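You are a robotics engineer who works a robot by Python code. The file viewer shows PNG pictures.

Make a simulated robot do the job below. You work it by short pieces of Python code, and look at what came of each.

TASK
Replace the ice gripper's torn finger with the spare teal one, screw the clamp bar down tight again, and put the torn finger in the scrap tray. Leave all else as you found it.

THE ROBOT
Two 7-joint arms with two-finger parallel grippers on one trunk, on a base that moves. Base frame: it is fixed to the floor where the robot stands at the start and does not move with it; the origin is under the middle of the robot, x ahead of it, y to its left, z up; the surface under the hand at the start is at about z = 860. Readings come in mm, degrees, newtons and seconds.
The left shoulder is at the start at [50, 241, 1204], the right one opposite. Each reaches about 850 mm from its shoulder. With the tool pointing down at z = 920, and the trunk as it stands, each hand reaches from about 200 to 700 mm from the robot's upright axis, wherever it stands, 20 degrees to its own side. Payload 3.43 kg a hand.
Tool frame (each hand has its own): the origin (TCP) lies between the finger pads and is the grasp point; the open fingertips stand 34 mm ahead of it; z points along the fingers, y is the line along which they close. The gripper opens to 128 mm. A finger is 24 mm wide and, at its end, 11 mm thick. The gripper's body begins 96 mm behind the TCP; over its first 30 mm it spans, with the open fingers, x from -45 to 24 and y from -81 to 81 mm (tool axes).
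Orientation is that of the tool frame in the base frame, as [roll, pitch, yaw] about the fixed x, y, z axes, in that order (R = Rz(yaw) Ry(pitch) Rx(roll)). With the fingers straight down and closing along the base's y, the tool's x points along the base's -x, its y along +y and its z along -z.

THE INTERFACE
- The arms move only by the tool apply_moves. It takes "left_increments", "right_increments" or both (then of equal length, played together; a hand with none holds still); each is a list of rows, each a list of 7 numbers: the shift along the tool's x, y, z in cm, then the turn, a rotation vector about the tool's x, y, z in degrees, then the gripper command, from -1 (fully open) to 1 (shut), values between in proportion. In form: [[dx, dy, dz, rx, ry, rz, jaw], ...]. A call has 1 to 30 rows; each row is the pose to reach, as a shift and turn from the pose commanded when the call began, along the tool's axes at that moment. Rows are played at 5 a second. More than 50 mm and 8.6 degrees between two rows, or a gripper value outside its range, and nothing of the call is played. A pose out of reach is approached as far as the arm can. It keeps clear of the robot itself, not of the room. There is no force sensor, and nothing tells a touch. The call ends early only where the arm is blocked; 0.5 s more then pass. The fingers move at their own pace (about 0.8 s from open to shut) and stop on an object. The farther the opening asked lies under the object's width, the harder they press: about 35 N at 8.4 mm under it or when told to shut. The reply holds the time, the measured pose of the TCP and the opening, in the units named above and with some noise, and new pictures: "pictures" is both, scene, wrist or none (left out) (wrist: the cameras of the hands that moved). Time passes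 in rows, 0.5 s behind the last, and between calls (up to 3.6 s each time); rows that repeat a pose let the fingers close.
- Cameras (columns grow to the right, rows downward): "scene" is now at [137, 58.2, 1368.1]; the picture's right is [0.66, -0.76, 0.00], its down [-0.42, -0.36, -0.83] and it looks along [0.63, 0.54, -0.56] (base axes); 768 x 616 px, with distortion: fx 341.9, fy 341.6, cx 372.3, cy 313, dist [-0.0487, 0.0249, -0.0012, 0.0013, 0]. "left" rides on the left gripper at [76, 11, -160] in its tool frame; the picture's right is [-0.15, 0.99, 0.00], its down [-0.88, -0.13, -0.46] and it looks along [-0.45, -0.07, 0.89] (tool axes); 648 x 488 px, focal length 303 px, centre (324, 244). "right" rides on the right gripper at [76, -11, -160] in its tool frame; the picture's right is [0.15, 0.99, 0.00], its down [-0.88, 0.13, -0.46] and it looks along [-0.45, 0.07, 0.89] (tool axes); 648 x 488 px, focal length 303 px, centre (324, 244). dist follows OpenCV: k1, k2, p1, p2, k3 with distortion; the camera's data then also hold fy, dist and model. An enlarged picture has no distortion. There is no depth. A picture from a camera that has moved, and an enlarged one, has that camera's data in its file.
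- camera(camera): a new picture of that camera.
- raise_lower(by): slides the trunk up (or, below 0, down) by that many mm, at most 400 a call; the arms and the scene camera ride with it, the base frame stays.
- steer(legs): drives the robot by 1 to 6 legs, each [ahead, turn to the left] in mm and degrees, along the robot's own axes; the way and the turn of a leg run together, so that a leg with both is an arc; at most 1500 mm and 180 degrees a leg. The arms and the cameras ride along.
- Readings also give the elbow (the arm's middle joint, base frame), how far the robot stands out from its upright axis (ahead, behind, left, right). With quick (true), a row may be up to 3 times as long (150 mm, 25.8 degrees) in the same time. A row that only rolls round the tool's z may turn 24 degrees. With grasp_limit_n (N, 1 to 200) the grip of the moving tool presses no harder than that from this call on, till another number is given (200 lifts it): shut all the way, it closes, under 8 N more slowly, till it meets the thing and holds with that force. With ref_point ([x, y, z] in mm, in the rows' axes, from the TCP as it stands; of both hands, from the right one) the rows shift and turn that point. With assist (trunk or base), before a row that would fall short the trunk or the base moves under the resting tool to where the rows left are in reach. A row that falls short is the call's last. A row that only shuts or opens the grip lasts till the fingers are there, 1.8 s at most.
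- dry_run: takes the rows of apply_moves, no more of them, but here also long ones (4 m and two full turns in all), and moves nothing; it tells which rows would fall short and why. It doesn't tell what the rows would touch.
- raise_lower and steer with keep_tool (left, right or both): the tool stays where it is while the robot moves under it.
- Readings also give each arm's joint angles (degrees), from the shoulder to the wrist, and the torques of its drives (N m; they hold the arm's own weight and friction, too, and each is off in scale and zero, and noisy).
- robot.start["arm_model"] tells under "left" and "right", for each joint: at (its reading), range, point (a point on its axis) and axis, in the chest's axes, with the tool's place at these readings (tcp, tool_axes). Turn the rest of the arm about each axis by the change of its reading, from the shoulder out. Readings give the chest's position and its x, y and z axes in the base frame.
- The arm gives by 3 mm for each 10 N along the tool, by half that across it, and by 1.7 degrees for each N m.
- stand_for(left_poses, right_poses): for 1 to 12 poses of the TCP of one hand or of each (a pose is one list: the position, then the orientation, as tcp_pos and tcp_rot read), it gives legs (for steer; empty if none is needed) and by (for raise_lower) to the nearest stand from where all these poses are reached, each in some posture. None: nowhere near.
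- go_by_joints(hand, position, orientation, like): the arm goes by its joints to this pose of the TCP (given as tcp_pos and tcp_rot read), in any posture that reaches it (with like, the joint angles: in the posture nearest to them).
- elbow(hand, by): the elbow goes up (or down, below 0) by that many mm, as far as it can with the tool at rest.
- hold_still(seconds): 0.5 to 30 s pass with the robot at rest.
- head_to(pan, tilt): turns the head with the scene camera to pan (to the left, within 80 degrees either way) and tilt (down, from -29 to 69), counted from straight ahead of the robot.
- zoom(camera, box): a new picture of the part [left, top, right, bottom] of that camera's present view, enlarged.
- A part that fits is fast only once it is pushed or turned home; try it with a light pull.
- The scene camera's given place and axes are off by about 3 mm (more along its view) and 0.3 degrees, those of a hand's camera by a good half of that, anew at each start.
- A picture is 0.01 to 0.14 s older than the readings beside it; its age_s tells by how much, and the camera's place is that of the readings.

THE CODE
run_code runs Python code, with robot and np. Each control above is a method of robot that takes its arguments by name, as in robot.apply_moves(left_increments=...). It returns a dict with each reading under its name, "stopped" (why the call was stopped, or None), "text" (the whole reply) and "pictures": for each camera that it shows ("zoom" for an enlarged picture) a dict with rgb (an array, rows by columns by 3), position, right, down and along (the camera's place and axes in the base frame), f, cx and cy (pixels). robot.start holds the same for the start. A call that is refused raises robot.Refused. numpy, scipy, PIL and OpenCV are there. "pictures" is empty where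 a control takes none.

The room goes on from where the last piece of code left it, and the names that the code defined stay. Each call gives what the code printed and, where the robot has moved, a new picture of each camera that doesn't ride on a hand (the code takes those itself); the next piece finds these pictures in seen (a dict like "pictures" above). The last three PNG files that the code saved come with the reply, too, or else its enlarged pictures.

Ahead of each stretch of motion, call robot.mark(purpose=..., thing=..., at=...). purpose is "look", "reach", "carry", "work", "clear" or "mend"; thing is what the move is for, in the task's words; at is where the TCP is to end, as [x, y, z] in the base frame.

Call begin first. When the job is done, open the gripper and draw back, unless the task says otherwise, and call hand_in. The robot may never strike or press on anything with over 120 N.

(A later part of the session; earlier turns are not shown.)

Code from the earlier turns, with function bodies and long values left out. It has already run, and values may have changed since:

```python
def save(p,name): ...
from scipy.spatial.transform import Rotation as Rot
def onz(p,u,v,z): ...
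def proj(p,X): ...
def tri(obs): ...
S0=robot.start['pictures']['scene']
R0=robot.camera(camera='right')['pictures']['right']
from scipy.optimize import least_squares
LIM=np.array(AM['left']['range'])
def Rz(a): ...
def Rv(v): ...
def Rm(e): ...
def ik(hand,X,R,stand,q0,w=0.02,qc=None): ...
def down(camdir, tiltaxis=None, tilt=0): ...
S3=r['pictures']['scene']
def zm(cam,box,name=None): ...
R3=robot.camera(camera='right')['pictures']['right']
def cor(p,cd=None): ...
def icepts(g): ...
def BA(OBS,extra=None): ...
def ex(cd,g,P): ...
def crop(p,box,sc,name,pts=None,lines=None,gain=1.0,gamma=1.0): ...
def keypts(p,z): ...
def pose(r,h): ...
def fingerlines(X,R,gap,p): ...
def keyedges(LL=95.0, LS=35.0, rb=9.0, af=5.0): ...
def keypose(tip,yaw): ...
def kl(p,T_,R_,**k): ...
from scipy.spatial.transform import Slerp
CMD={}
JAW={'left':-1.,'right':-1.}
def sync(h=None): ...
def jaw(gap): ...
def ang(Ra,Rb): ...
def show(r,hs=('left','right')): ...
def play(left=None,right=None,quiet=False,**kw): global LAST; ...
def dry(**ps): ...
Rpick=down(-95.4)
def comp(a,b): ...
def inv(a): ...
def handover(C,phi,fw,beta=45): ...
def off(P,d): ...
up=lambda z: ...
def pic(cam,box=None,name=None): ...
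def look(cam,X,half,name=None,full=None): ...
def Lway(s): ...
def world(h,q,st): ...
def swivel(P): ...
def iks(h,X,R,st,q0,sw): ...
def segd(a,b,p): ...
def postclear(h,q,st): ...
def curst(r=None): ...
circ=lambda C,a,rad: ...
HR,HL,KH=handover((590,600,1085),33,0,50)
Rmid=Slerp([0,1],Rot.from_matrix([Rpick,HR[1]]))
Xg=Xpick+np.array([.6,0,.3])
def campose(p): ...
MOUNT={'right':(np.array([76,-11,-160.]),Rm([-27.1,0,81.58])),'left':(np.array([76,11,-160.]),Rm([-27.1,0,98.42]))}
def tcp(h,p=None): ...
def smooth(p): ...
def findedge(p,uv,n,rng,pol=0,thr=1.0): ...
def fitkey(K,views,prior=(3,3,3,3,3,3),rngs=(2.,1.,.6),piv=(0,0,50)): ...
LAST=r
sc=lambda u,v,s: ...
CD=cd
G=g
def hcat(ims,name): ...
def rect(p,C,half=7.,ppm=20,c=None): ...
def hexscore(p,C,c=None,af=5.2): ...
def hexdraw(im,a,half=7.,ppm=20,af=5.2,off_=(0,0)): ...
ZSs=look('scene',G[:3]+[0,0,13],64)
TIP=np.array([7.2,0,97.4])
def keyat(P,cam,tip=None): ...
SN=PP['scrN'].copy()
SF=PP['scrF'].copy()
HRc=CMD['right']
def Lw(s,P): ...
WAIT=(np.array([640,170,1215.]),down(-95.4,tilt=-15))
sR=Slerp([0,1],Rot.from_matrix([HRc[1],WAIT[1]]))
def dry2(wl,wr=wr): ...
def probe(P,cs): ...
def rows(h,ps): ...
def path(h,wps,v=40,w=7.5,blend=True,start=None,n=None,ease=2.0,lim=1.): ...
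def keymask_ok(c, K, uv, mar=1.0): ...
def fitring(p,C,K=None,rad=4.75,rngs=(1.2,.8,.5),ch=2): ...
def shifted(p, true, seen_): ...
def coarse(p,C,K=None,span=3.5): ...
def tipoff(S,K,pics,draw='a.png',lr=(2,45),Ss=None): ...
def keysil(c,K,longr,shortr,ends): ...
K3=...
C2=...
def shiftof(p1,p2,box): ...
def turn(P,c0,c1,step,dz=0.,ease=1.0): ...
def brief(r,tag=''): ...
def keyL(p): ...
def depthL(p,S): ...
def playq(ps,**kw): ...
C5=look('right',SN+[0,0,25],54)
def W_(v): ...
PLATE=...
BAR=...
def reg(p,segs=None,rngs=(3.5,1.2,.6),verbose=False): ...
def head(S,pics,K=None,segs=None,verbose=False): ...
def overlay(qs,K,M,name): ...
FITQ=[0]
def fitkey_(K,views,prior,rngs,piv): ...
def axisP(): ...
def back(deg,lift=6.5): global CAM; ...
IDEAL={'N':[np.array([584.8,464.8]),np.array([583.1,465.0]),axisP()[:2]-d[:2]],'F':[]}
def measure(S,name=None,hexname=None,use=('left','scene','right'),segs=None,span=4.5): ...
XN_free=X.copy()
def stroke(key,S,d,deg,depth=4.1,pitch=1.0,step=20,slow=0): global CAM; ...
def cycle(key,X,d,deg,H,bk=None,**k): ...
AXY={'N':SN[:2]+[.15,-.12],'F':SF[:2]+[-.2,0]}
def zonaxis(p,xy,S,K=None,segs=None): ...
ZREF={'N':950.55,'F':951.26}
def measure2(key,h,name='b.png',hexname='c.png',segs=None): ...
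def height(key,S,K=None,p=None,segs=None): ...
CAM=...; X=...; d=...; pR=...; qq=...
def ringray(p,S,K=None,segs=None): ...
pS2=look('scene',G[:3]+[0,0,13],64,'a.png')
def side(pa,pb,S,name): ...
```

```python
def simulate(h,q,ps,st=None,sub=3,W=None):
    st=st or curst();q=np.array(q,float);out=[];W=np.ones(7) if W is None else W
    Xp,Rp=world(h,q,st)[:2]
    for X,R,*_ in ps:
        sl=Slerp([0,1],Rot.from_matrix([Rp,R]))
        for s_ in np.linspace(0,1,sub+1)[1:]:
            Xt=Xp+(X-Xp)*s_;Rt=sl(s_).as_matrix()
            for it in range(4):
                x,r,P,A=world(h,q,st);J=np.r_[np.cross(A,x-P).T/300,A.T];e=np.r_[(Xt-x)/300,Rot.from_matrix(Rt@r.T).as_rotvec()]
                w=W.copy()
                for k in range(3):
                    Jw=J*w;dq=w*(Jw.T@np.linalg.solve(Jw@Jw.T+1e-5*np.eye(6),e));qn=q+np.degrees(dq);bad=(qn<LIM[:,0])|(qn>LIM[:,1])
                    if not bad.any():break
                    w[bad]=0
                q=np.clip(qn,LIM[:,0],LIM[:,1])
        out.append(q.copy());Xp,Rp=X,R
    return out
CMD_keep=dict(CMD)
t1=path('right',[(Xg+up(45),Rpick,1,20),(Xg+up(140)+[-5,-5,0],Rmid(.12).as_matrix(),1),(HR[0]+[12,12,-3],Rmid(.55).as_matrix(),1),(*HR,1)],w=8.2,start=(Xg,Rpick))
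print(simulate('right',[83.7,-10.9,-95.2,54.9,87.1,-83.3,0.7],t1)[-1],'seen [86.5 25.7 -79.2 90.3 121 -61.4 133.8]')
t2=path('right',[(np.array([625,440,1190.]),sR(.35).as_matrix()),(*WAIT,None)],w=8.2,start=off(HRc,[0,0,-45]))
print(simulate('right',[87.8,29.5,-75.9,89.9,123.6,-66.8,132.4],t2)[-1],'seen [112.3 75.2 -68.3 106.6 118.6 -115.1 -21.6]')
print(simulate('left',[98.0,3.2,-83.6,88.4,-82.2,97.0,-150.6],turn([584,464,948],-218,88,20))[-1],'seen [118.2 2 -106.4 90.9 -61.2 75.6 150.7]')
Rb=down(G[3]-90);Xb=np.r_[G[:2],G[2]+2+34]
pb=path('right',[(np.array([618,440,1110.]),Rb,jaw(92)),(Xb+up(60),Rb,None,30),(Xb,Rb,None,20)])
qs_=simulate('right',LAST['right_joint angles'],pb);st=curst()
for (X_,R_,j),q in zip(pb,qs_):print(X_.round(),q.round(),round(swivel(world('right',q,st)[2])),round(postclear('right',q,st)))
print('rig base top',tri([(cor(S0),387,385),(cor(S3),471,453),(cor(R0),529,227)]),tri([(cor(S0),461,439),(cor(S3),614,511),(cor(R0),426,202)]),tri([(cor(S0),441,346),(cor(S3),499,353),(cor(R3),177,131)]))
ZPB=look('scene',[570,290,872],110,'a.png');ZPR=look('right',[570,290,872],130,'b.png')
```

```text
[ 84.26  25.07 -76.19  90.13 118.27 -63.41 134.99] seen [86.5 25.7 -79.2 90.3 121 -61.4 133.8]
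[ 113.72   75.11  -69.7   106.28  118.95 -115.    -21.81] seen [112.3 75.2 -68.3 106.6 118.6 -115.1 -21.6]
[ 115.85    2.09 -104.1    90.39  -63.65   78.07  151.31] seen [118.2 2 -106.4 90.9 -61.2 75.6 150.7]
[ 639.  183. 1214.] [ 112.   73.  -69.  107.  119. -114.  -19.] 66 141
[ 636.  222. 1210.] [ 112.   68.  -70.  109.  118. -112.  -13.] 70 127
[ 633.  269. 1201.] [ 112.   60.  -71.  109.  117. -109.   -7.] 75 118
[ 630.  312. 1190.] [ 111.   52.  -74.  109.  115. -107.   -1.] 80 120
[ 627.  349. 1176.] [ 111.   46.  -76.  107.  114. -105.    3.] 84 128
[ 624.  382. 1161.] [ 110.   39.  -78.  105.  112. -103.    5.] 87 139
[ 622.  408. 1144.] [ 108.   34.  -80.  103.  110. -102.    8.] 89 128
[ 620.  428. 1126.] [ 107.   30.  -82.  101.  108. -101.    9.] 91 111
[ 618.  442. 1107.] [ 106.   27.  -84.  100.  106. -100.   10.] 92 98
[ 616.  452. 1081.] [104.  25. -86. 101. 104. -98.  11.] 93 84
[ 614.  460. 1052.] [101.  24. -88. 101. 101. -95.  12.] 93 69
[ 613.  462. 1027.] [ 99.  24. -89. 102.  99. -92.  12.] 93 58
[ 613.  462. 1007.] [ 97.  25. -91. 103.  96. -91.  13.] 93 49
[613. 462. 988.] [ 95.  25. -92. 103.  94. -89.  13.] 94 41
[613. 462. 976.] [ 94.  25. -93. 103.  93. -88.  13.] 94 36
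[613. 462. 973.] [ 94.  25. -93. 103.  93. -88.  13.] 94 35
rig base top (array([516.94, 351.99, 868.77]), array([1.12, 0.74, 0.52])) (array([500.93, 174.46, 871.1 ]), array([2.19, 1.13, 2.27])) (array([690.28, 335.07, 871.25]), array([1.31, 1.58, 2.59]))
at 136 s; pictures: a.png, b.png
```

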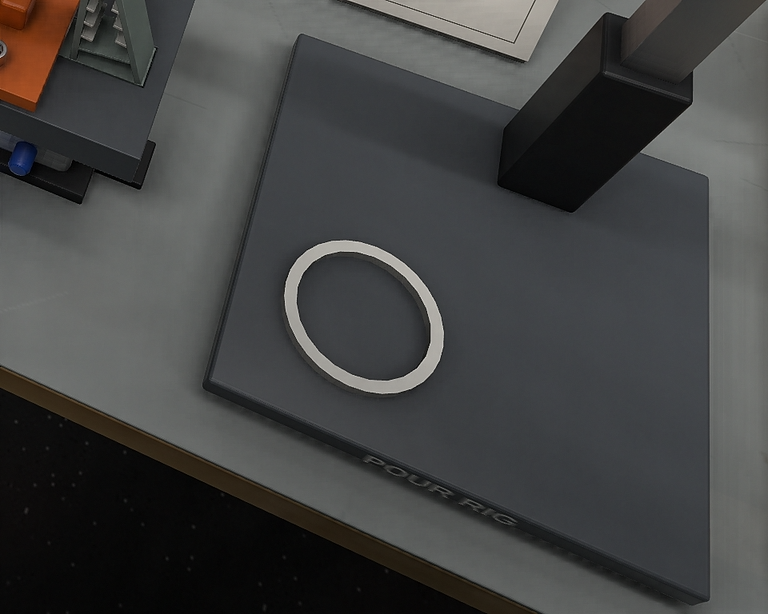

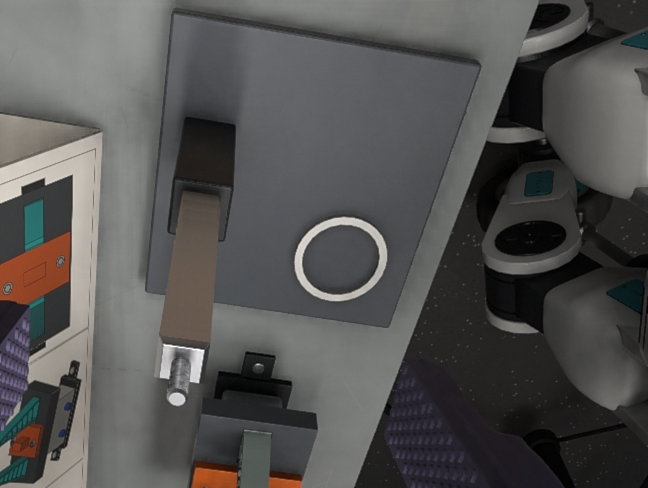

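```python
def tilted(cam,az,t):
    a=np.radians(az);return Rv(np.array([np.sin(a),-np.cos(a),0])*t)@down(cam)
RPK=tilted(100,-68,30);print(RPK[:,2]);PARK=(np.array([470,800,1095.]),RPK)
def bytip(P,R): return np.array(P,float)-R@TIP,R
pl=path('left',[(*bytip([639,459.5,980],down(116)),1.,18),(*bytip([600,464,1025],down(112)),1.,30),(*bytip([555,520,1040],tilted(108,-68,6)),1.),(*PARK,1.)],v=45)
ql=simulate('left',LAST['left_joint angles'],pl);print(len(pl),ql[-1],world('left',ql[-1],curst())[2][3])
pr=[(*CMD['right'],JAW['right'])]*5+pb;n=max(len(pl),len(pr));pl+=[pl[-1]]*(n-len(pl));pr+=[pr[-1]]*(n-len(pr))
print([round(np.linalg.norm((a[0]-b[0])[:2])) for a,b in zip(pl,pr)])
d_=dry(left=pl,right=pr)
if 'every row' in d_['text']:
    robot.mark(purpose='reach',thing='clamp bar',at=Xb.tolist())
    r=play(left=pl,right=pr);print(r['right_elbow'])
    E1=look('right',G[:3]+[0,0,10],130,'a.png');E2=look('scene',G[:3]+[0,0,13],64,'b.png');E3=look('left',G[:3]+[0,0,13],60,'c.png')
```

```text
[ 0.19 -0.46 -0.87]
15 [ 125.8    79.09 -112.46  107.27  -54.43   84.38  109.91] [ 131.74  935.28 1242.61]
[282, 283, 284, 287, 296, 321, 324, 315, 313, 316, 325, 340, 361, 378, 377, 369, 367, 367, 367, 367, 367]
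every row is in reach
t 140.4 stopped None base [197.7, 382.7, 18.6] chest [196.6, 385.2, 1204.2]
left [469.2, 799.7, 1094.6] [173.4, 29.3, 98.4] gap 4.2 q [123.7, 79.3, -110.1, 107.1, -54.7, 84.9, 110.1] tau [7.64, -5.32, 6.16, -0.78, 0.45, -0.38, -0.03]
   off command [-0.8 -0.3 -0.4] [-0.05  0.21  0.07]
right [611.4, 462.0, 974.2] [179.9, -0.1, -95.7] gap 91.7 q [93.7, 24.5, -93.5, 103.4, 93.0, -87.5, 13.3] tau [14.49, 0.36, 5.94, 0.38, -0.08, 0.07, 0.03]
   off command [-2.06  0.09  1.6 ] [-0.09  0.11 -0.25]
[634.0, 163.6, 1222.1]
at 140 s; pictures: scene, a.png, b.png, c.png
```

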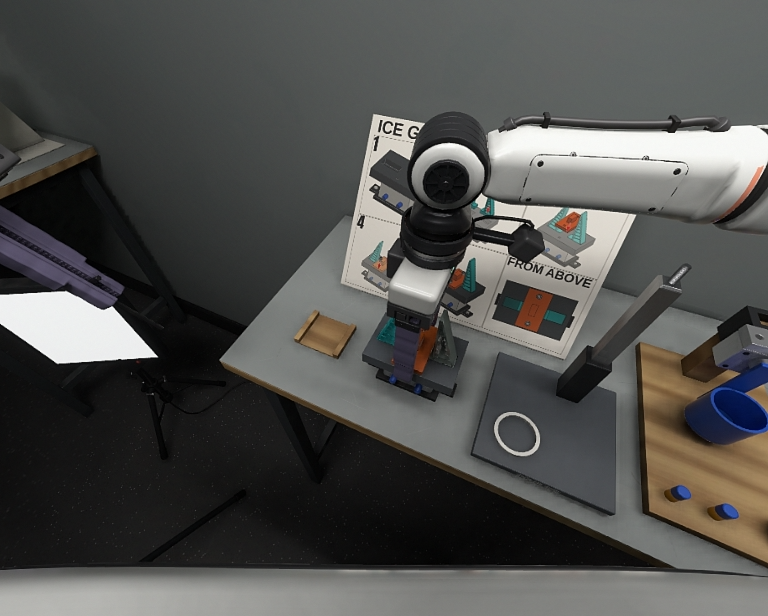

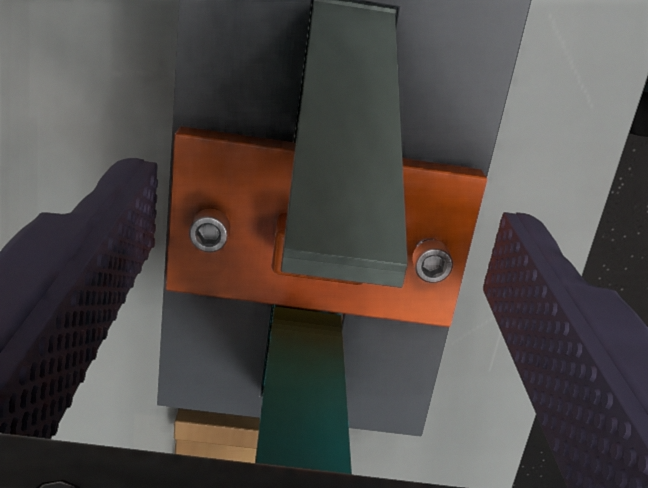

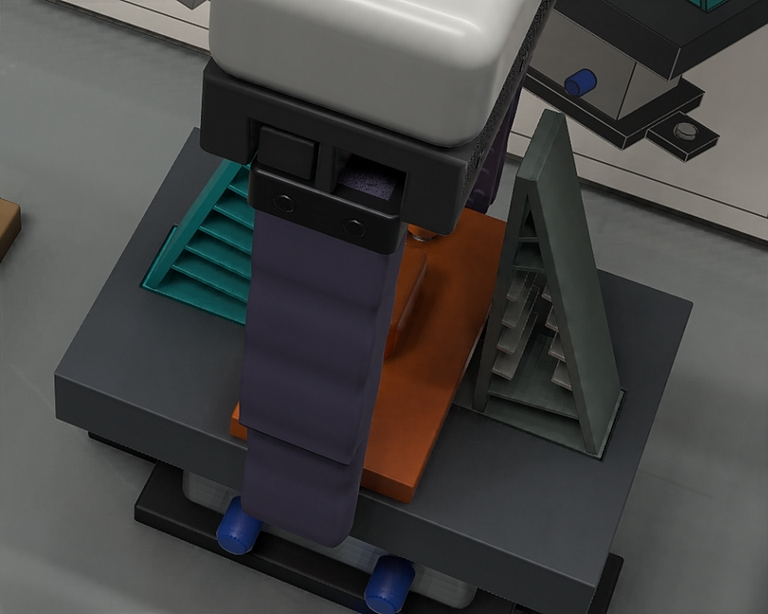

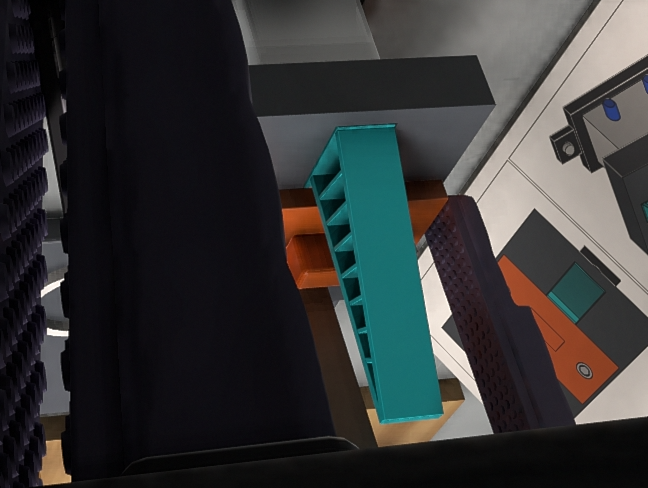

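```python
def locate(p,segs,rngs=(3.5,1.5,.8,.5),rot=.15,verbose=True,pol=0):
    """corrects the camera's place (and a little its axes) against model edges, given in base coordinates"""
    smooth(p);c0=cor(p);x=np.zeros(6);Rc=np.stack([c0['right'],c0['down'],c0['along']],1)
    def mk(x):
        c=dict(c0);c['position']=c0['position']+x[:3];c['right'],c['down'],c['along']=(Rv(x[3:])@Rc).T;return c
    for rg in rngs:
        c=mk(x);m=[]
        for a,b in segs:
            a,b=np.array(a,float),np.array(b,float);n_=max(3,int(np.linalg.norm(b-a)/2));Xs=a+np.outer(np.linspace(.08,.92,n_),b-a);uv=proj(c,Xs);t=uv[-1]-uv[0];t/=np.linalg.norm(t);n=np.array([-t[1],t[0]])
            s=c['f']/np.linalg.norm(a-c['position'])
            for X_,u in zip(Xs,uv):
                e=findedge(p,u,n,max(2.5,rg*s),pol,1.2)
                if e is not None:m.append((X_,e,n,s))
        Xs,e,n,s=map(np.array,zip(*m))
        so=least_squares(lambda x:np.r_[((proj(mk(x),Xs)-e)*n).sum(1)/s/(.1+.08*rg),x[:3]/2,x[3:]/rot],x,loss='cauchy');x=so.x
    if verbose:print('  locate',p['cam'],x.round(2),len(e),'inliers',int((abs(so.fun[:-6])<1.5).sum()))
    c=mk(x);c['E']=e;return c
WS=lambda segs:[(W_(a),W_(b)) for a,b in segs]
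def truemount(h): return comp(MOUNT[h],(CD[h][:3],Rv(CD[h][3:])))
c=locate(E1,WS(BAR+PLATE));TR=comp(campose(c),inv(truemount('right')))
print('tcp in ice frame',(TR[0]-G[:3])@Rz(G[3]),'tips',(TR[0]+TR[1]@[0,0,34]-G[:3])@Rz(G[3]),np.degrees(Rot.from_matrix(TR[1]@Rb.T).as_rotvec()))
crop(E1,(0,0,648,488),1.7,'a.png',lines=[proj(c,list(s_)) for s_ in WS(BAR+PLATE)]+fingerlines(*TR,91.7,c),pts=c['E'],gamma=.7)
c2=locate(E2,WS(BAR+PLATE))
def fingerbox(X,R,gap,p):
    out=[]
    for s in(1,-1):
        out.append(proj(p,[X+R@np.array(q) for q in[(12,s*gap/2,34),(12,s*(gap/2+11),34),(-12,s*(gap/2+11),34),(-12,s*gap/2,34),(12,s*gap/2,34)]]))
    return out
crop(E2,(150,350,500,614),2.5,'b.png',lines=[proj(c2,list(s_)) for s_ in WS(BAR+PLATE)]+fingerbox(*TR,91.7,c2),gamma=.7)
```

```text
locate right [ 0.27  1.8  -2.32  0.1   0.29  0.11] 185 inliers 182
tcp in ice frame [-0.94  0.86 33.78] tips [-1.15  0.78 -0.21] [-0.09  0.36 -0.14]
  locate scene [ 2.06 -0.53 -2.11  0.03  0.05  0.09] 183 inliers 166
at 140 s; pictures: a.png, b.png
```

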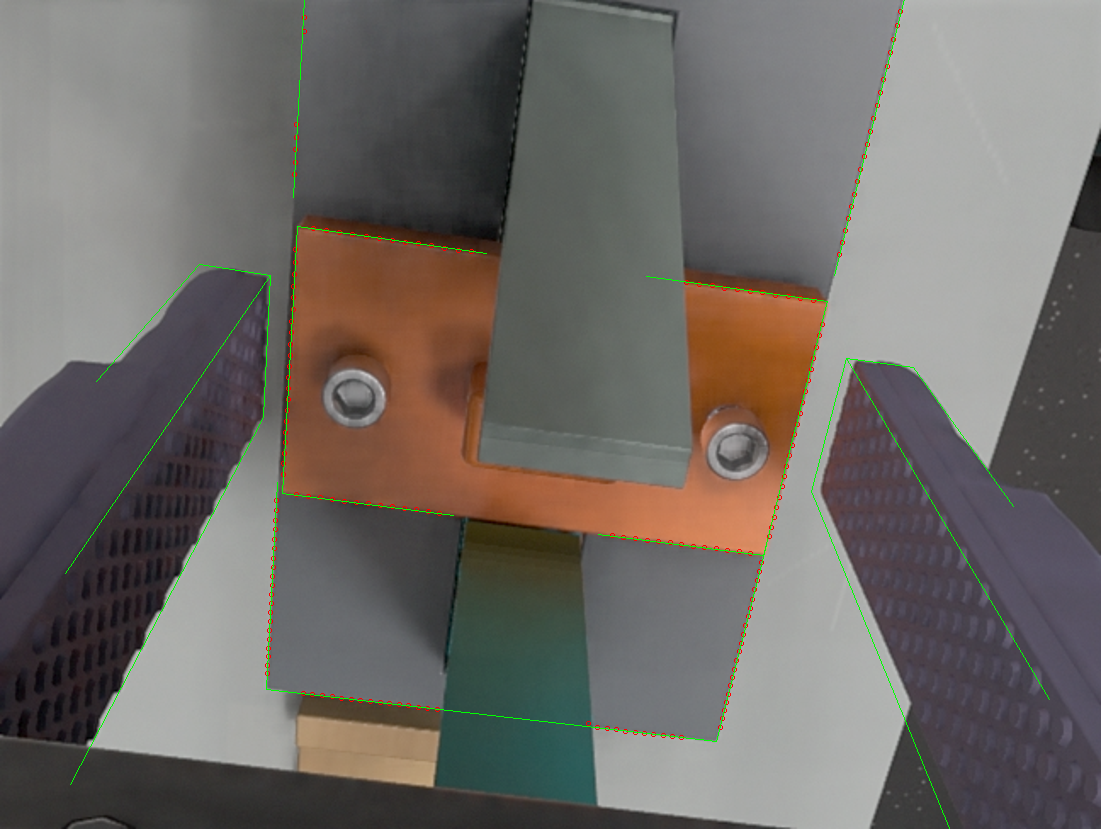

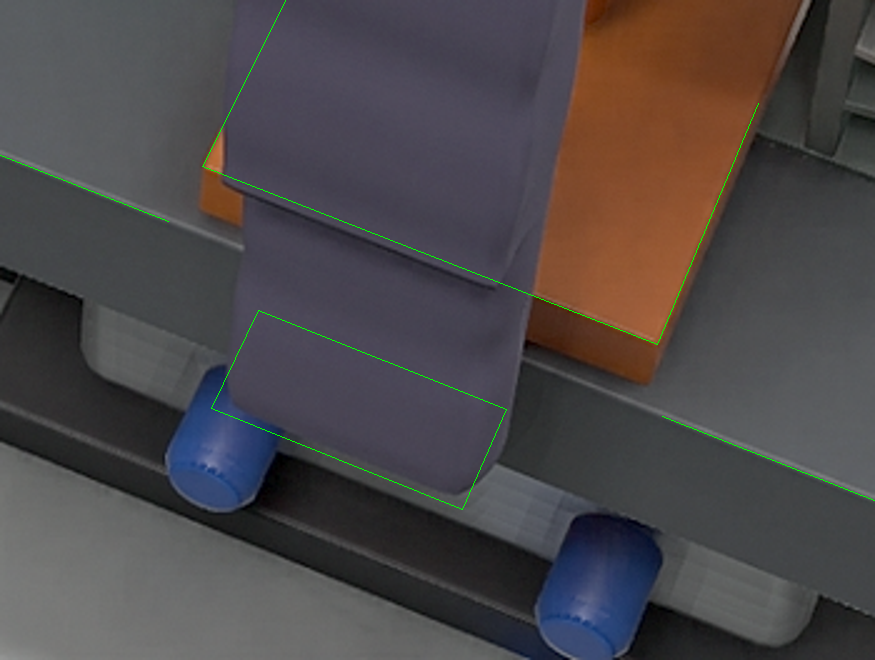

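```python
px,py,bx,by,bt=42.,66.,40.,22.,8.
PLATE=[((-px,-py,0),(px,-py,0)),((-px,py,0),(px,py,0)),((-px,-py,0),(-px,-24,0)),((-px,24,0),(-px,py,0)),((px,-py,0),(px,-24,0)),((px,24,0),(px,py,0))]
BAR2=[((-bx,-by,bt),(-bx,by,bt)),((bx,-by,bt),(bx,by,bt)),((-bx,-by,bt),(-12,-by,bt)),((12,-by,bt),(bx,-by,bt)),((-bx,by,bt),(-12,by,bt)),((12,by,bt),(bx,by,bt))]
Xb1=Xb+Rz(G[3])@[1.5,-.5,.2]
r=play(right=[(Xb1,Rb,jaw(86)),(Xb1,Rb,jaw(70)),(Xb1,Rb,jaw(70))])
E4=look('right',G[:3]+[0,0,10],130);gapbar=r['right_finger_gap']
if 76<gapbar<81:
    robot.mark(purpose='work',thing='clamp bar (lift off, light pull first)',at=(Xb1+up(8)).tolist())
    r=play(right=[(Xb1+up(z),Rb,jaw(70)) for z in(2,4.5,7,8.5)])
    E5=look('right',G[:3]+[0,0,18],130,'b.png');E6=look('scene',G[:3]+[0,0,13],64,'c.png')
save(E4,'a.png')
```

```text
t 141.3 stopped None base [197.7, 382.7, 18.6] chest [196.6, 385.2, 1204.2]
right [614.3, 461.5, 972.7] [179.8, -0.1, -95.8] gap 79.8 q [93.7, 24.6, -93.4, 103.1, 93.0, -87.6, 12.9] tau [14.37, -0.91, 6.41, 0.14, 0.09, 0.08, 0.06]
   off command [-0.61  0.23 -0.1 ] [-0.08  0.21 -0.35]
t 142.4 stopped None base [197.7, 382.7, 18.6] chest [196.6, 385.3, 1204.2]
right [614.6, 460.0, 983.3] [179.9, -0.1, -95.6] gap 79.8 q [94.5, 24.6, -92.6, 102.9, 94.0, -88.5, 12.7] tau [15.27, 0.22, 6.8, -0.29, 0.07, -0.09, 0.03]
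   off command [-0.31 -1.27  2.  ] [-0.09  0.11 -0.15]
at 142 s; pictures: scene, b.png, c.png, a.png
```

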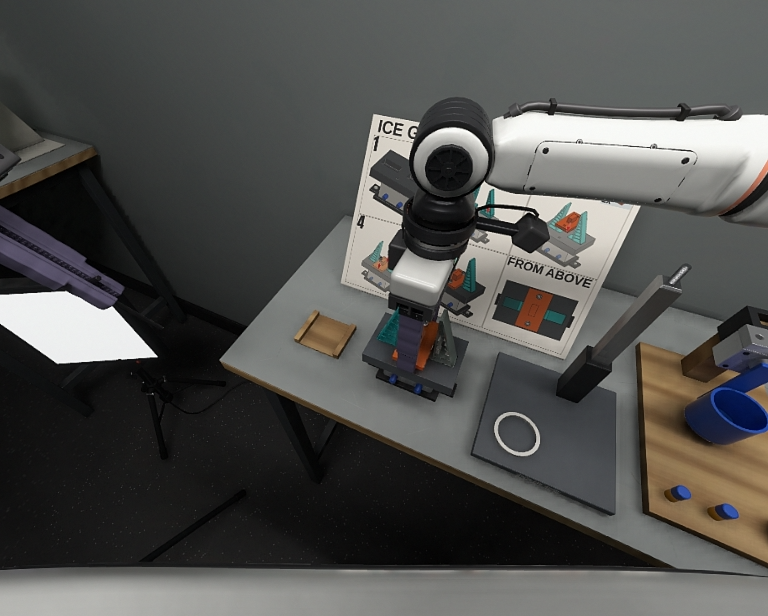

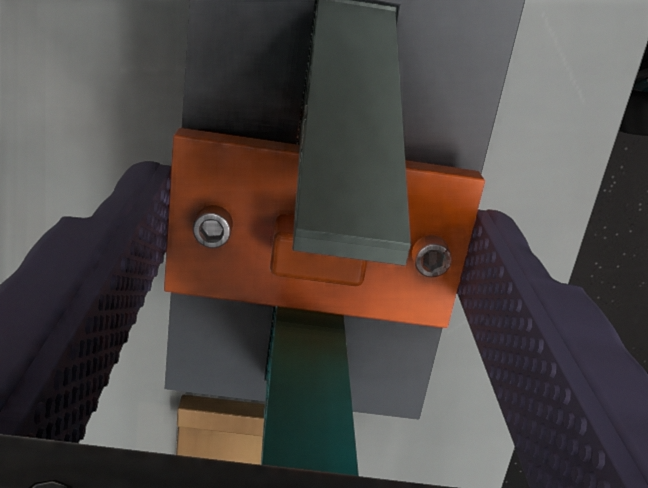

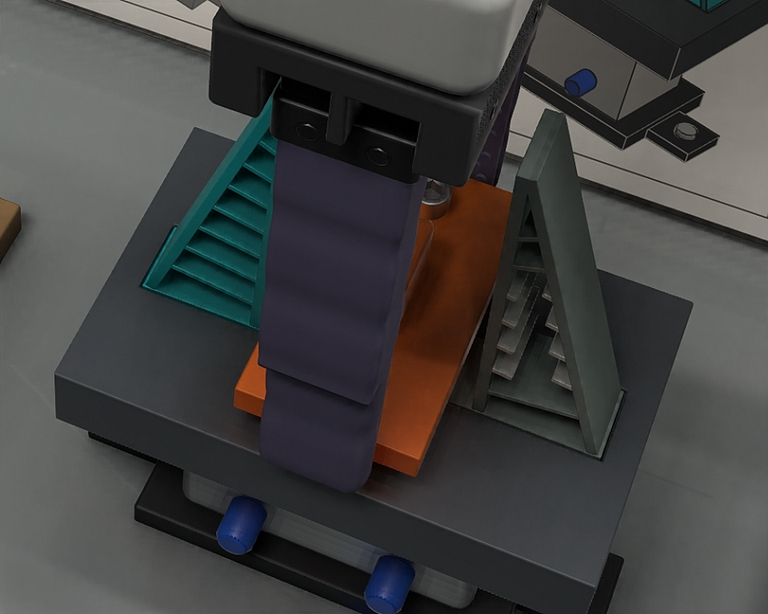

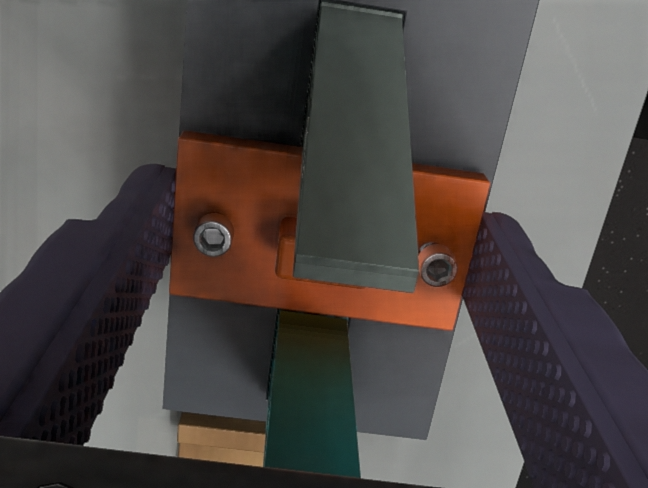

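```python
BAR_REF=dict(E5=E5,E4=E4,E1=E1)
ex_=Rz(G[3])@[1,0,0];Rbd=down(G[3]);Xbd=np.array([556,606,895.6])
def plan_check(h,ps,every=2):
    qs_=simulate(h,LAST[h+'_joint angles'],ps);st=curst()
    print(len(ps),'rows; post clearance',[round(postclear(h,q,st)) for q in qs_],'\n  end q',qs_[-1].round(),'err',round(max(np.linalg.norm(world(h,q,st)[0]-p[0]) for q,p in zip(qs_,ps)),1));return qs_
pr=path('right',[(Xb1+up(38)-ex_*16,Rb,None,16),(Xb1+up(88)-ex_*52,Rb,None,24),(np.array([552,530,1062.]),down(G[3]-55)),(np.array([555,598,1000.]),down(G[3]-12)),(Xbd+up(40),Rbd,None,30),(Xbd+up(6),Rbd,None,16),(Xbd,Rbd,None,5)],w=7.8)
plan_check('right',pr);print([(X_.round().tolist()) for X_,R_,j in pr])
d_=dry(right=pr)
if 'every row' in d_['text']:
    robot.mark(purpose='carry',thing='clamp bar with its two screws (set aside)',at=Xbd.tolist())
    r=play(right=pr);print(r['right_elbow'])
    F1=look('right',Xbd-up(30),130,'a.png');F2=look('scene',Xbd-up(30),64,'b.png')
```

```text
23 rows; post clearance [41, 44, 50, 58, 68, 72, 68, 64, 60, 59, 59, 58, 57, 56, 55, 52, 47, 39, 33, 30, 28, 28, 28] 
  end q [ 84.  -4. -97.  79.  86. -83. -73.] err 0.0
[[614.0, 461.0, 984.0], [609.0, 462.0, 994.0], [601.0, 463.0, 1008.0], [588.0, 464.0, 1028.0], [572.0, 465.0, 1051.0], [563.0, 467.0, 1061.0], [559.0, 474.0, 1061.0], [556.0, 489.0, 1062.0], [553.0, 506.0, 1062.0], [552.0, 522.0, 1062.0], [552.0, 536.0, 1061.0], [552.0, 550.0, 1057.0], [553.0, 564.0, 1048.0], [554.0, 577.0, 1035.0], [554.0, 588.0, 1021.0], [555.0, 596.0, 1005.0], [555.0, 602.0, 982.0], [556.0, 605.0, 949.0], [556.0, 606.0, 926.0], [556.0, 606.0, 910.0], [556.0, 606.0, 900.0], [556.0, 606.0, 896.0], [556.0, 606.0, 896.0]]
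every row is in reach
t 147.4 stopped None base [197.7, 382.7, 18.6] chest [198.1, 384.6, 1209.9]
right [554.7, 606.4, 896.3] [179.9, -0.1, -5.5] gap 69.5 q [83.1, -4.2, -96.3, 78.2, 84.3, -83.1, -72.4] tau [14.49, -0.65, 6.27, 0.86, -0.05, 0.09, 0.06]
   off command [-1.3  0.4  0.7] [-0.11 -0.09 -0.05]
[601.2, 312.7, 1171.7]
at 147 s; pictures: scene, a.png, b.png
```

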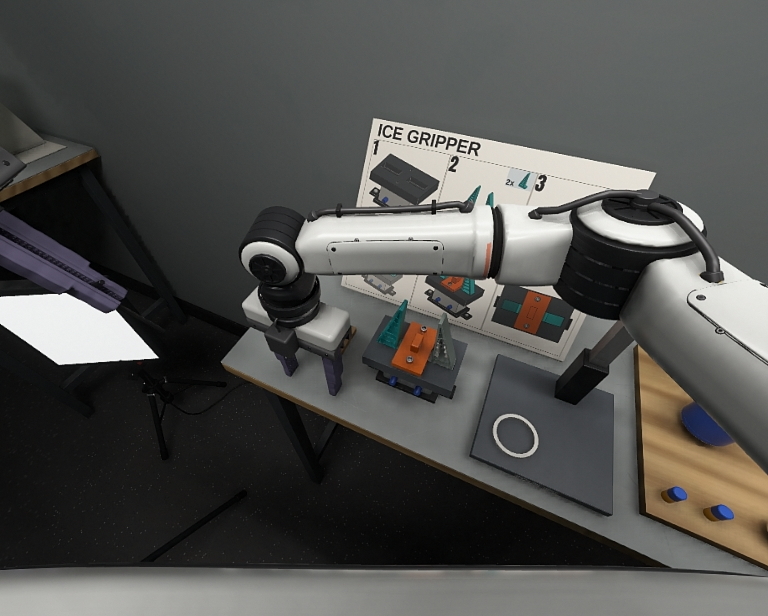

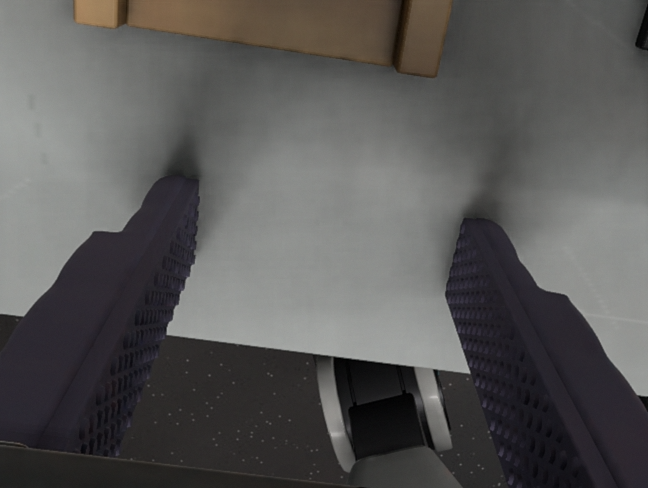

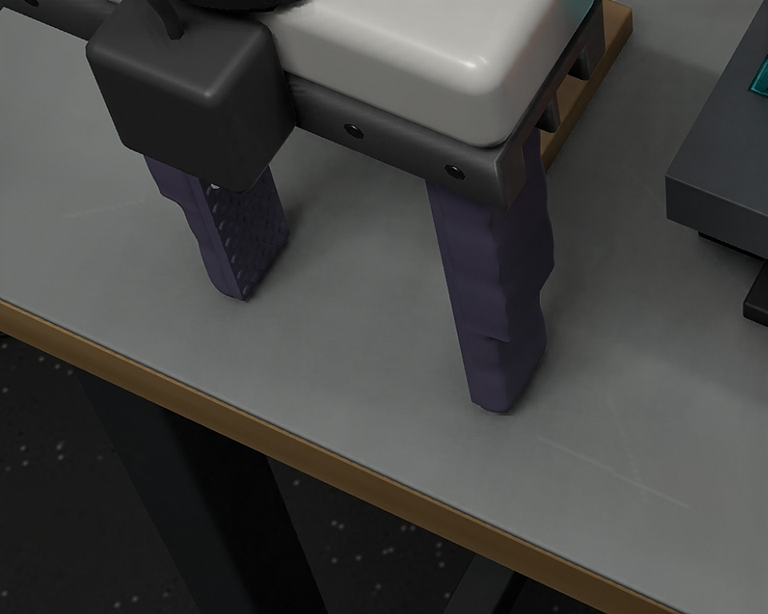

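```python
H1=look('scene',G[:3]+[0,0,13],64,'a.png')
H2=look('left',G[:3]+[0,0,13],54,'b.png')
hcat([crop(pS2,(200,150,560,520),1.6,None,gamma=.7),crop(E6,(200,150,560,520),1.6,None,gamma=.7),crop(H1,(200,150,560,520),1.6,None,gamma=.7)],'c.png')
```

```text
at 147 s; pictures: a.png, b.png, c.png
```

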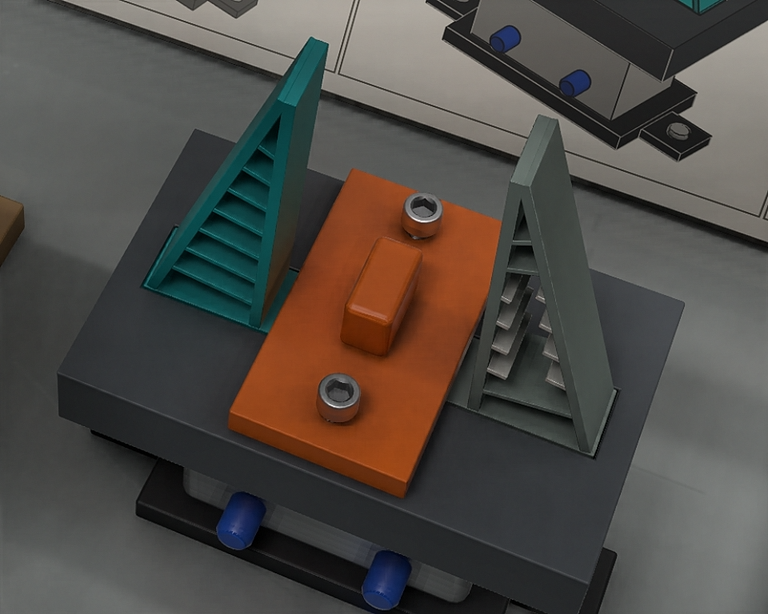

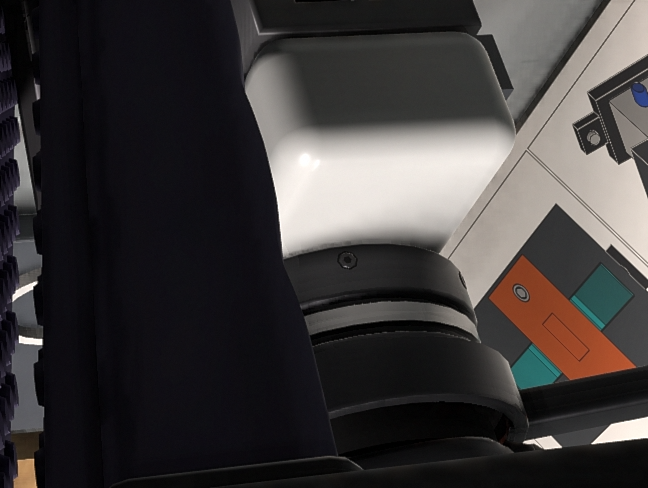

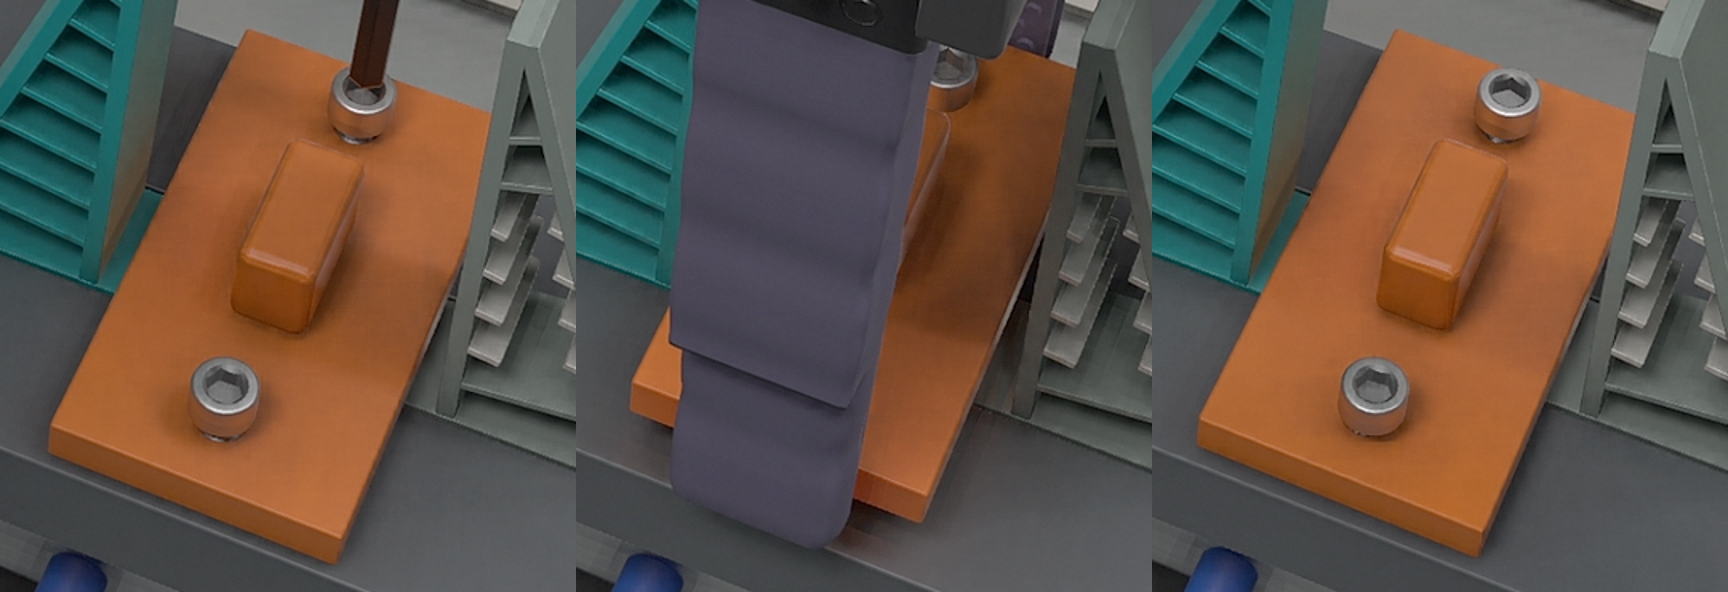

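```python
def fitbody(cams,segs,T0,rngs=(2.5,1.2,.7,.5),prior=(3,3,3,3,3,3),verbose=True):
    """cams: (picture, located camera, list of segment indices or None); segs in the body's frame"""
    x=np.zeros(6);mk=lambda x:(T0[0]+x[:3],Rv(x[3:])@T0[1])
    for rg in rngs:
        T_=mk(x);M=[]
        for p,c,idx in cams:
            m=[]
            for i in(idx if idx is not None else range(len(segs))):
                a,b=np.array(segs[i][0],float),np.array(segs[i][1],float);n_=max(3,int(np.linalg.norm(b-a)/1.5));Xs=a+np.outer(np.linspace(.08,.92,n_),b-a);uv=proj(c,Xs@T_[1].T+T_[0]);t=uv[-1]-uv[0];t/=np.linalg.norm(t);n=np.array([-t[1],t[0]])
                s=c['f']/np.linalg.norm(T_[0]-c['position'])
                for X_,u in zip(Xs,uv):
                    e=findedge(p,u,n,max(2.5,rg*s),0,1.2)
                    if e is not None:m.append((X_,e,n,s))
            M.append((c,*map(np.array,zip(*m))))
        def f(x):
            T_=mk(x);return np.concatenate([((proj(c,Xs@T_[1].T+T_[0])-e)*n).sum(1)/s/(.1+.08*rg) for c,Xs,e,n,s in M]+[x/np.array(prior)])
        so=least_squares(f,x,loss='cauchy');x=so.x
    if verbose:print('  body',x.round(2),[len(m[1]) for m in M],'inliers',int((abs(so.fun[:-6])<1.5).sum()))
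    return mk(x),M
ICE=(G[:3].copy(),Rz(G[3]))
BARB=BAR2+[((-bx,-by,0),(-bx,by,0)),((-bx,-by,0),(-12,-by,0))]
for nm,p in(('tight',ZSs),('before',pS2),('now',H1)):
    c=locate(p,WS(PLATE),rot=.05);Tb,M=fitbody([(p,c,None)],BARB,ICE,prior=(3,3,.01,.01,.01,3));print(nm,'flat fit',(Tb[0]-ICE[0])@ICE[1])
    for k,S in(('N',XN_free if nm!='tight' else SN+up(.6)),('F',np.r_[SF[:2],954.5 if nm!='tight' else 950.5])):
        Cs,rad,e,rm=fitring(p,coarse(p,S,span=2.5),(S,K3[1]) if(nm=='before' and k=='F') else None,rad=4.56,rngs=(.6,.45));u,v=proj(cor(p),Cs)[0];print('   ',k,(onz(c,u,v,S[2])-ICE[0])@ICE[1])
crop(H1,(200,330,460,520),4,'a.png',lines=[proj(c,np.array(s_)@ICE[1].T+ICE[0]) for s_ in BARB+PLATE],gamma=.7)
c=locate(E6,WS(PLATE),rot=.05)
crop(E6,(200,150,560,520),2.6,'b.png',lines=[proj(c,np.array(s_)@ICE[1].T+ICE[0]+up(9)) for s_ in BARB],pts=proj(c,[np.r_[SF[:2],954.5],np.r_[SF[:2],959.5]]),gamma=.7)
hcat([crop(E4,(130,100,540,350),2,None,gamma=.7),crop(E5,(130,100,540,350),2,None,gamma=.7)],'c.png')
```

```text
locate scene [ 0.08 -0.34 -2.2  -0.01 -0.13  0.09] 149 inliers 130
  body [-0.07 -0.01 -0.   -0.    0.16 -0.2 ] [159] inliers 107
tight flat fit [-0.07 -0.02 -0.  ]
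    N [-29.24  -0.03  13.86]
    F [28.85 -0.02 13.9 ]
  locate scene [-0.12 -0.48 -2.48  0.01 -0.17  0.1 ] 149 inliers 148
  body [ 0.04 -0.04 -0.   -0.    0.   -0.14] [158] inliers 113
before flat fit [ 0.04 -0.04 -0.  ]
    N [-29.63   0.09  17.96]
    F [28.34 -0.22 17.9 ]
  locate scene [ 0.36 -0.53 -2.01  0.   -0.1   0.13] 149 inliers 145
  body [ 0.79  0.43 -0.   -0.    0.   -0.55] [167] inliers 124
now flat fit [ 0.74  0.5  -0.  ]
    N [-29.24  -0.1   17.96]
    F [28.71 -0.05 17.9 ]
  locate scene [-0.1  -0.27 -2.47 -0.01 -0.18  0.09] 145 inliers 141
at 147 s; pictures: a.png, b.png, c.png
```

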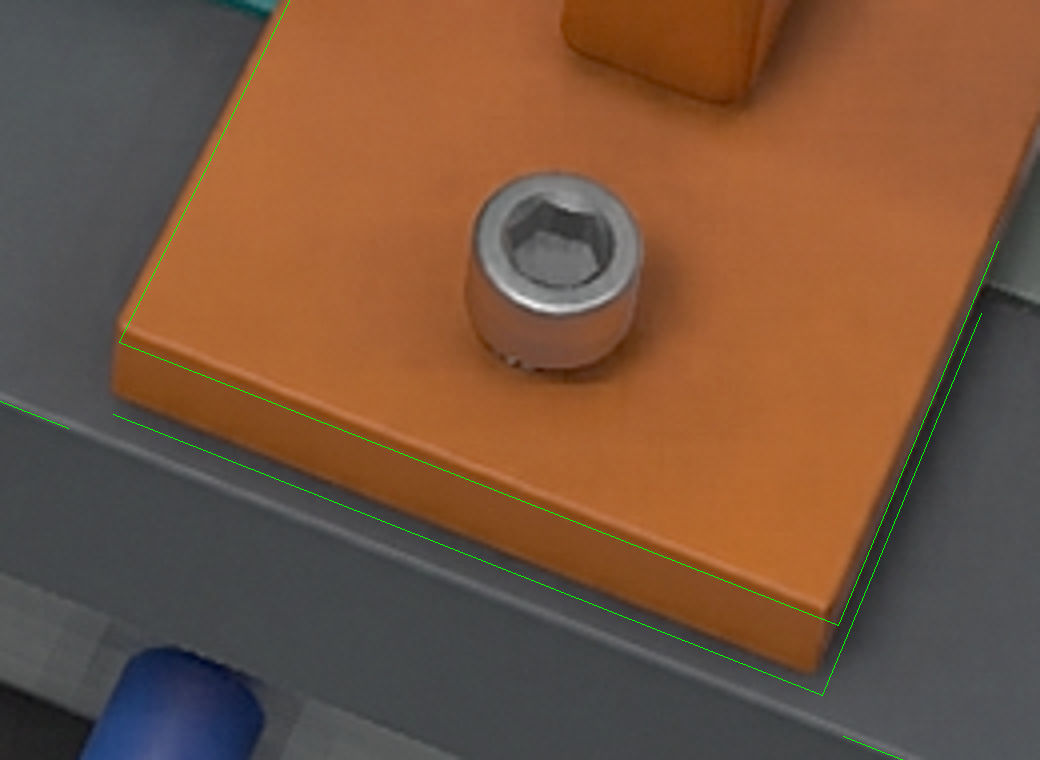

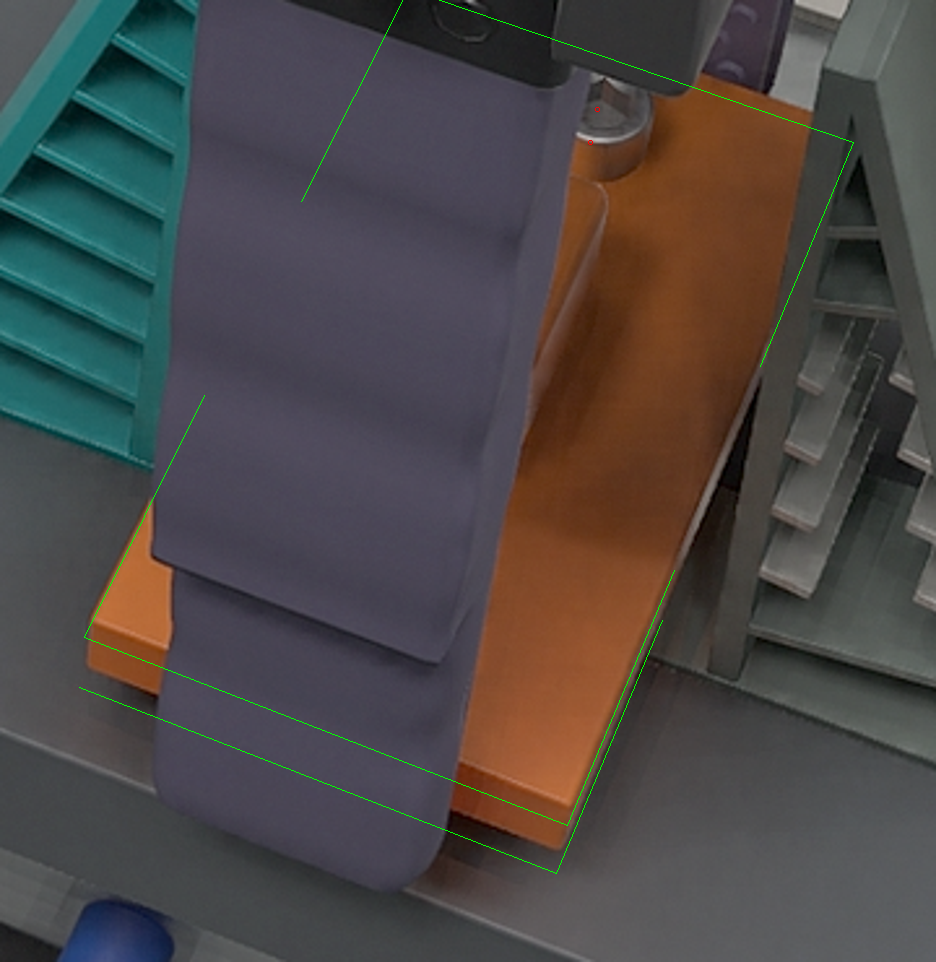

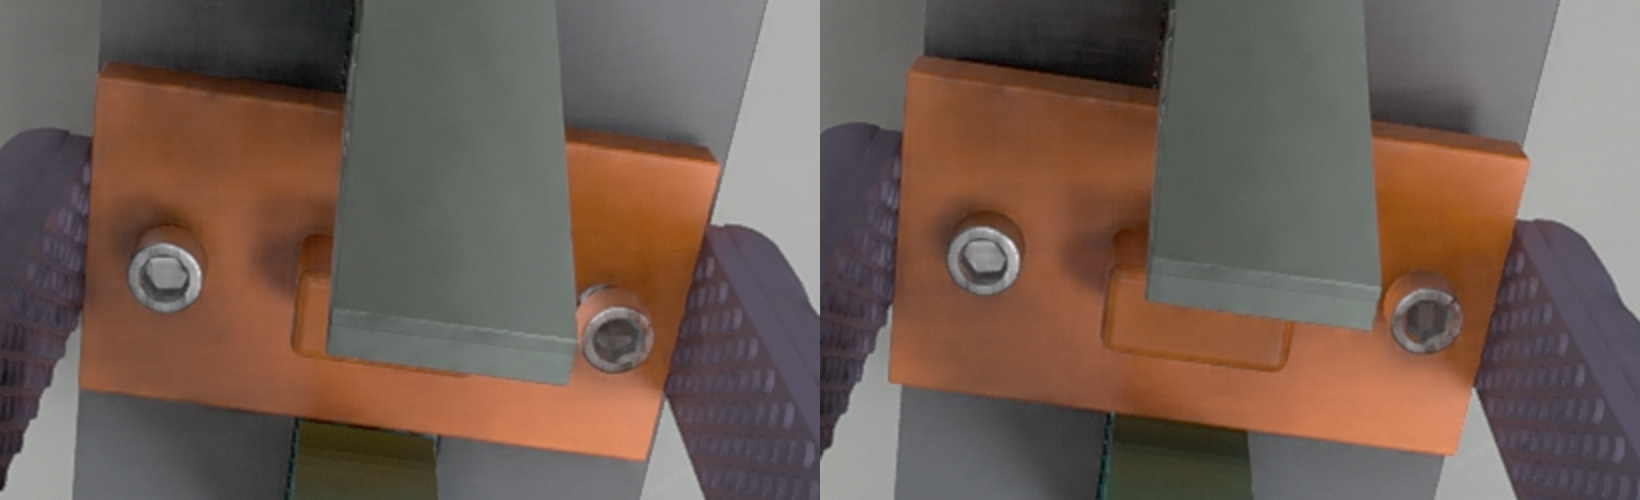

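```python
Xb2=Xb1-ex_*.9+up(-.4)
pr=path('right',[(Xbd+up(70)+[0,-3,0],down(G[3]-5),jaw(84),35),(np.array([565,545,1068.]),down(G[3]-45),jaw(92)),(Xb2+up(98)+[-6,6,0],Rb),(Xb2+up(55),Rb,None,30),(Xb2,Rb,None,18)],w=8)
plan_check('right',pr);print([(X_.round().tolist()) for X_,R_,j in pr])
robot.mark(purpose='mend',thing='clamp bar (slipped from the fingers; grip it again)',at=Xb2.tolist())
r=play(right=pr)
def barstate(tag='',names=('a.png','b.png'),T0=None,scr=True):
    pr_=look('right',G[:3]+[0,0,12],130,names[0]);ps_=look('scene',G[:3]+[0,0,13],64,names[1])
    c=locate(pr_,WS(PLATE),rot=.1);cs_=locate(ps_,WS(PLATE),rot=.05);TR=comp(campose(c),inv(truemount('right')))
    print(tag,'tips in ice frame',((TR[0]+TR[1]@[0,0,34]-G[:3])@Rz(G[3])).round(2),'turn',np.degrees(Rot.from_matrix(TR[1]@Rb.T).as_rotvec()).round(2))
    T0=T0 or ICE
    Tb,M=fitbody([(pr_,c,[0,1,2,3,4,5]),(ps_,cs_,[2,3])],BARB,T0);print('   bar',((Tb[0]-ICE[0])@ICE[1]).round(2),np.degrees(Rot.from_matrix(ICE[1].T@Tb[1]).as_rotvec()).round(2))
    return pr_,c,ps_,cs_,Tb,TR
B_=barstate('open')
```

```text
20 rows; post clearance [28, 33, 40, 46, 50, 55, 58, 59, 57, 57, 58, 60, 64, 69, 64, 51, 43, 36, 32, 31] 
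  end q [ 91.  25. -92. 103.  91. -89.  13.] err 0.0
[[556.0, 606.0, 905.0], [556.0, 605.0, 932.0], [556.0, 603.0, 963.0], [556.0, 599.0, 989.0], [557.0, 589.0, 1015.0], [559.0, 577.0, 1039.0], [561.0, 563.0, 1057.0], [564.0, 549.0, 1067.0], [568.0, 537.0, 1068.0], [574.0, 522.0, 1069.0], [582.0, 506.0, 1070.0], [591.0, 491.0, 1070.0], [600.0, 478.0, 1070.0], [607.0, 469.0, 1070.0], [612.0, 463.0, 1054.0], [614.0, 461.0, 1023.0], [614.0, 461.0, 1002.0], [614.0, 461.0, 985.0], [614.0, 461.0, 975.0], [614.0, 461.0, 972.0]]
t 151.8 stopped None base [197.7, 382.7, 18.6] chest [196.9, 383.8, 1206.7]
right [613.7, 461.6, 972.2] [179.9, 0.0, -95.3] gap 91.7 q [91.1, 24.9, -91.2, 103.5, 90.8, -89.0, 12.8] tau [14.65, 0.49, 6.27, 0.37, -0.03, -0.01, 0.02]
   off command [-0.31  0.24 -0.2 ] [0.01 0.1  0.15]
  locate right [ 1.22  0.37 -0.8   0.2   0.31  0.02] 96 inliers 95
  locate scene [ 0.22 -0.3  -1.99 -0.01 -0.12  0.1 ] 142 inliers 136
open tips in ice frame [ 0.98 -0.59 -0.28] turn [0.23 0.3  0.08]
  body [ 0.56 -0.2   0.5  -0.67  0.44 -0.35] [127, 26] inliers 133
   bar [ 0.57 -0.14  0.5 ] [-0.71  0.38 -0.35]
at 152 s; pictures: scene, a.png, b.png
```

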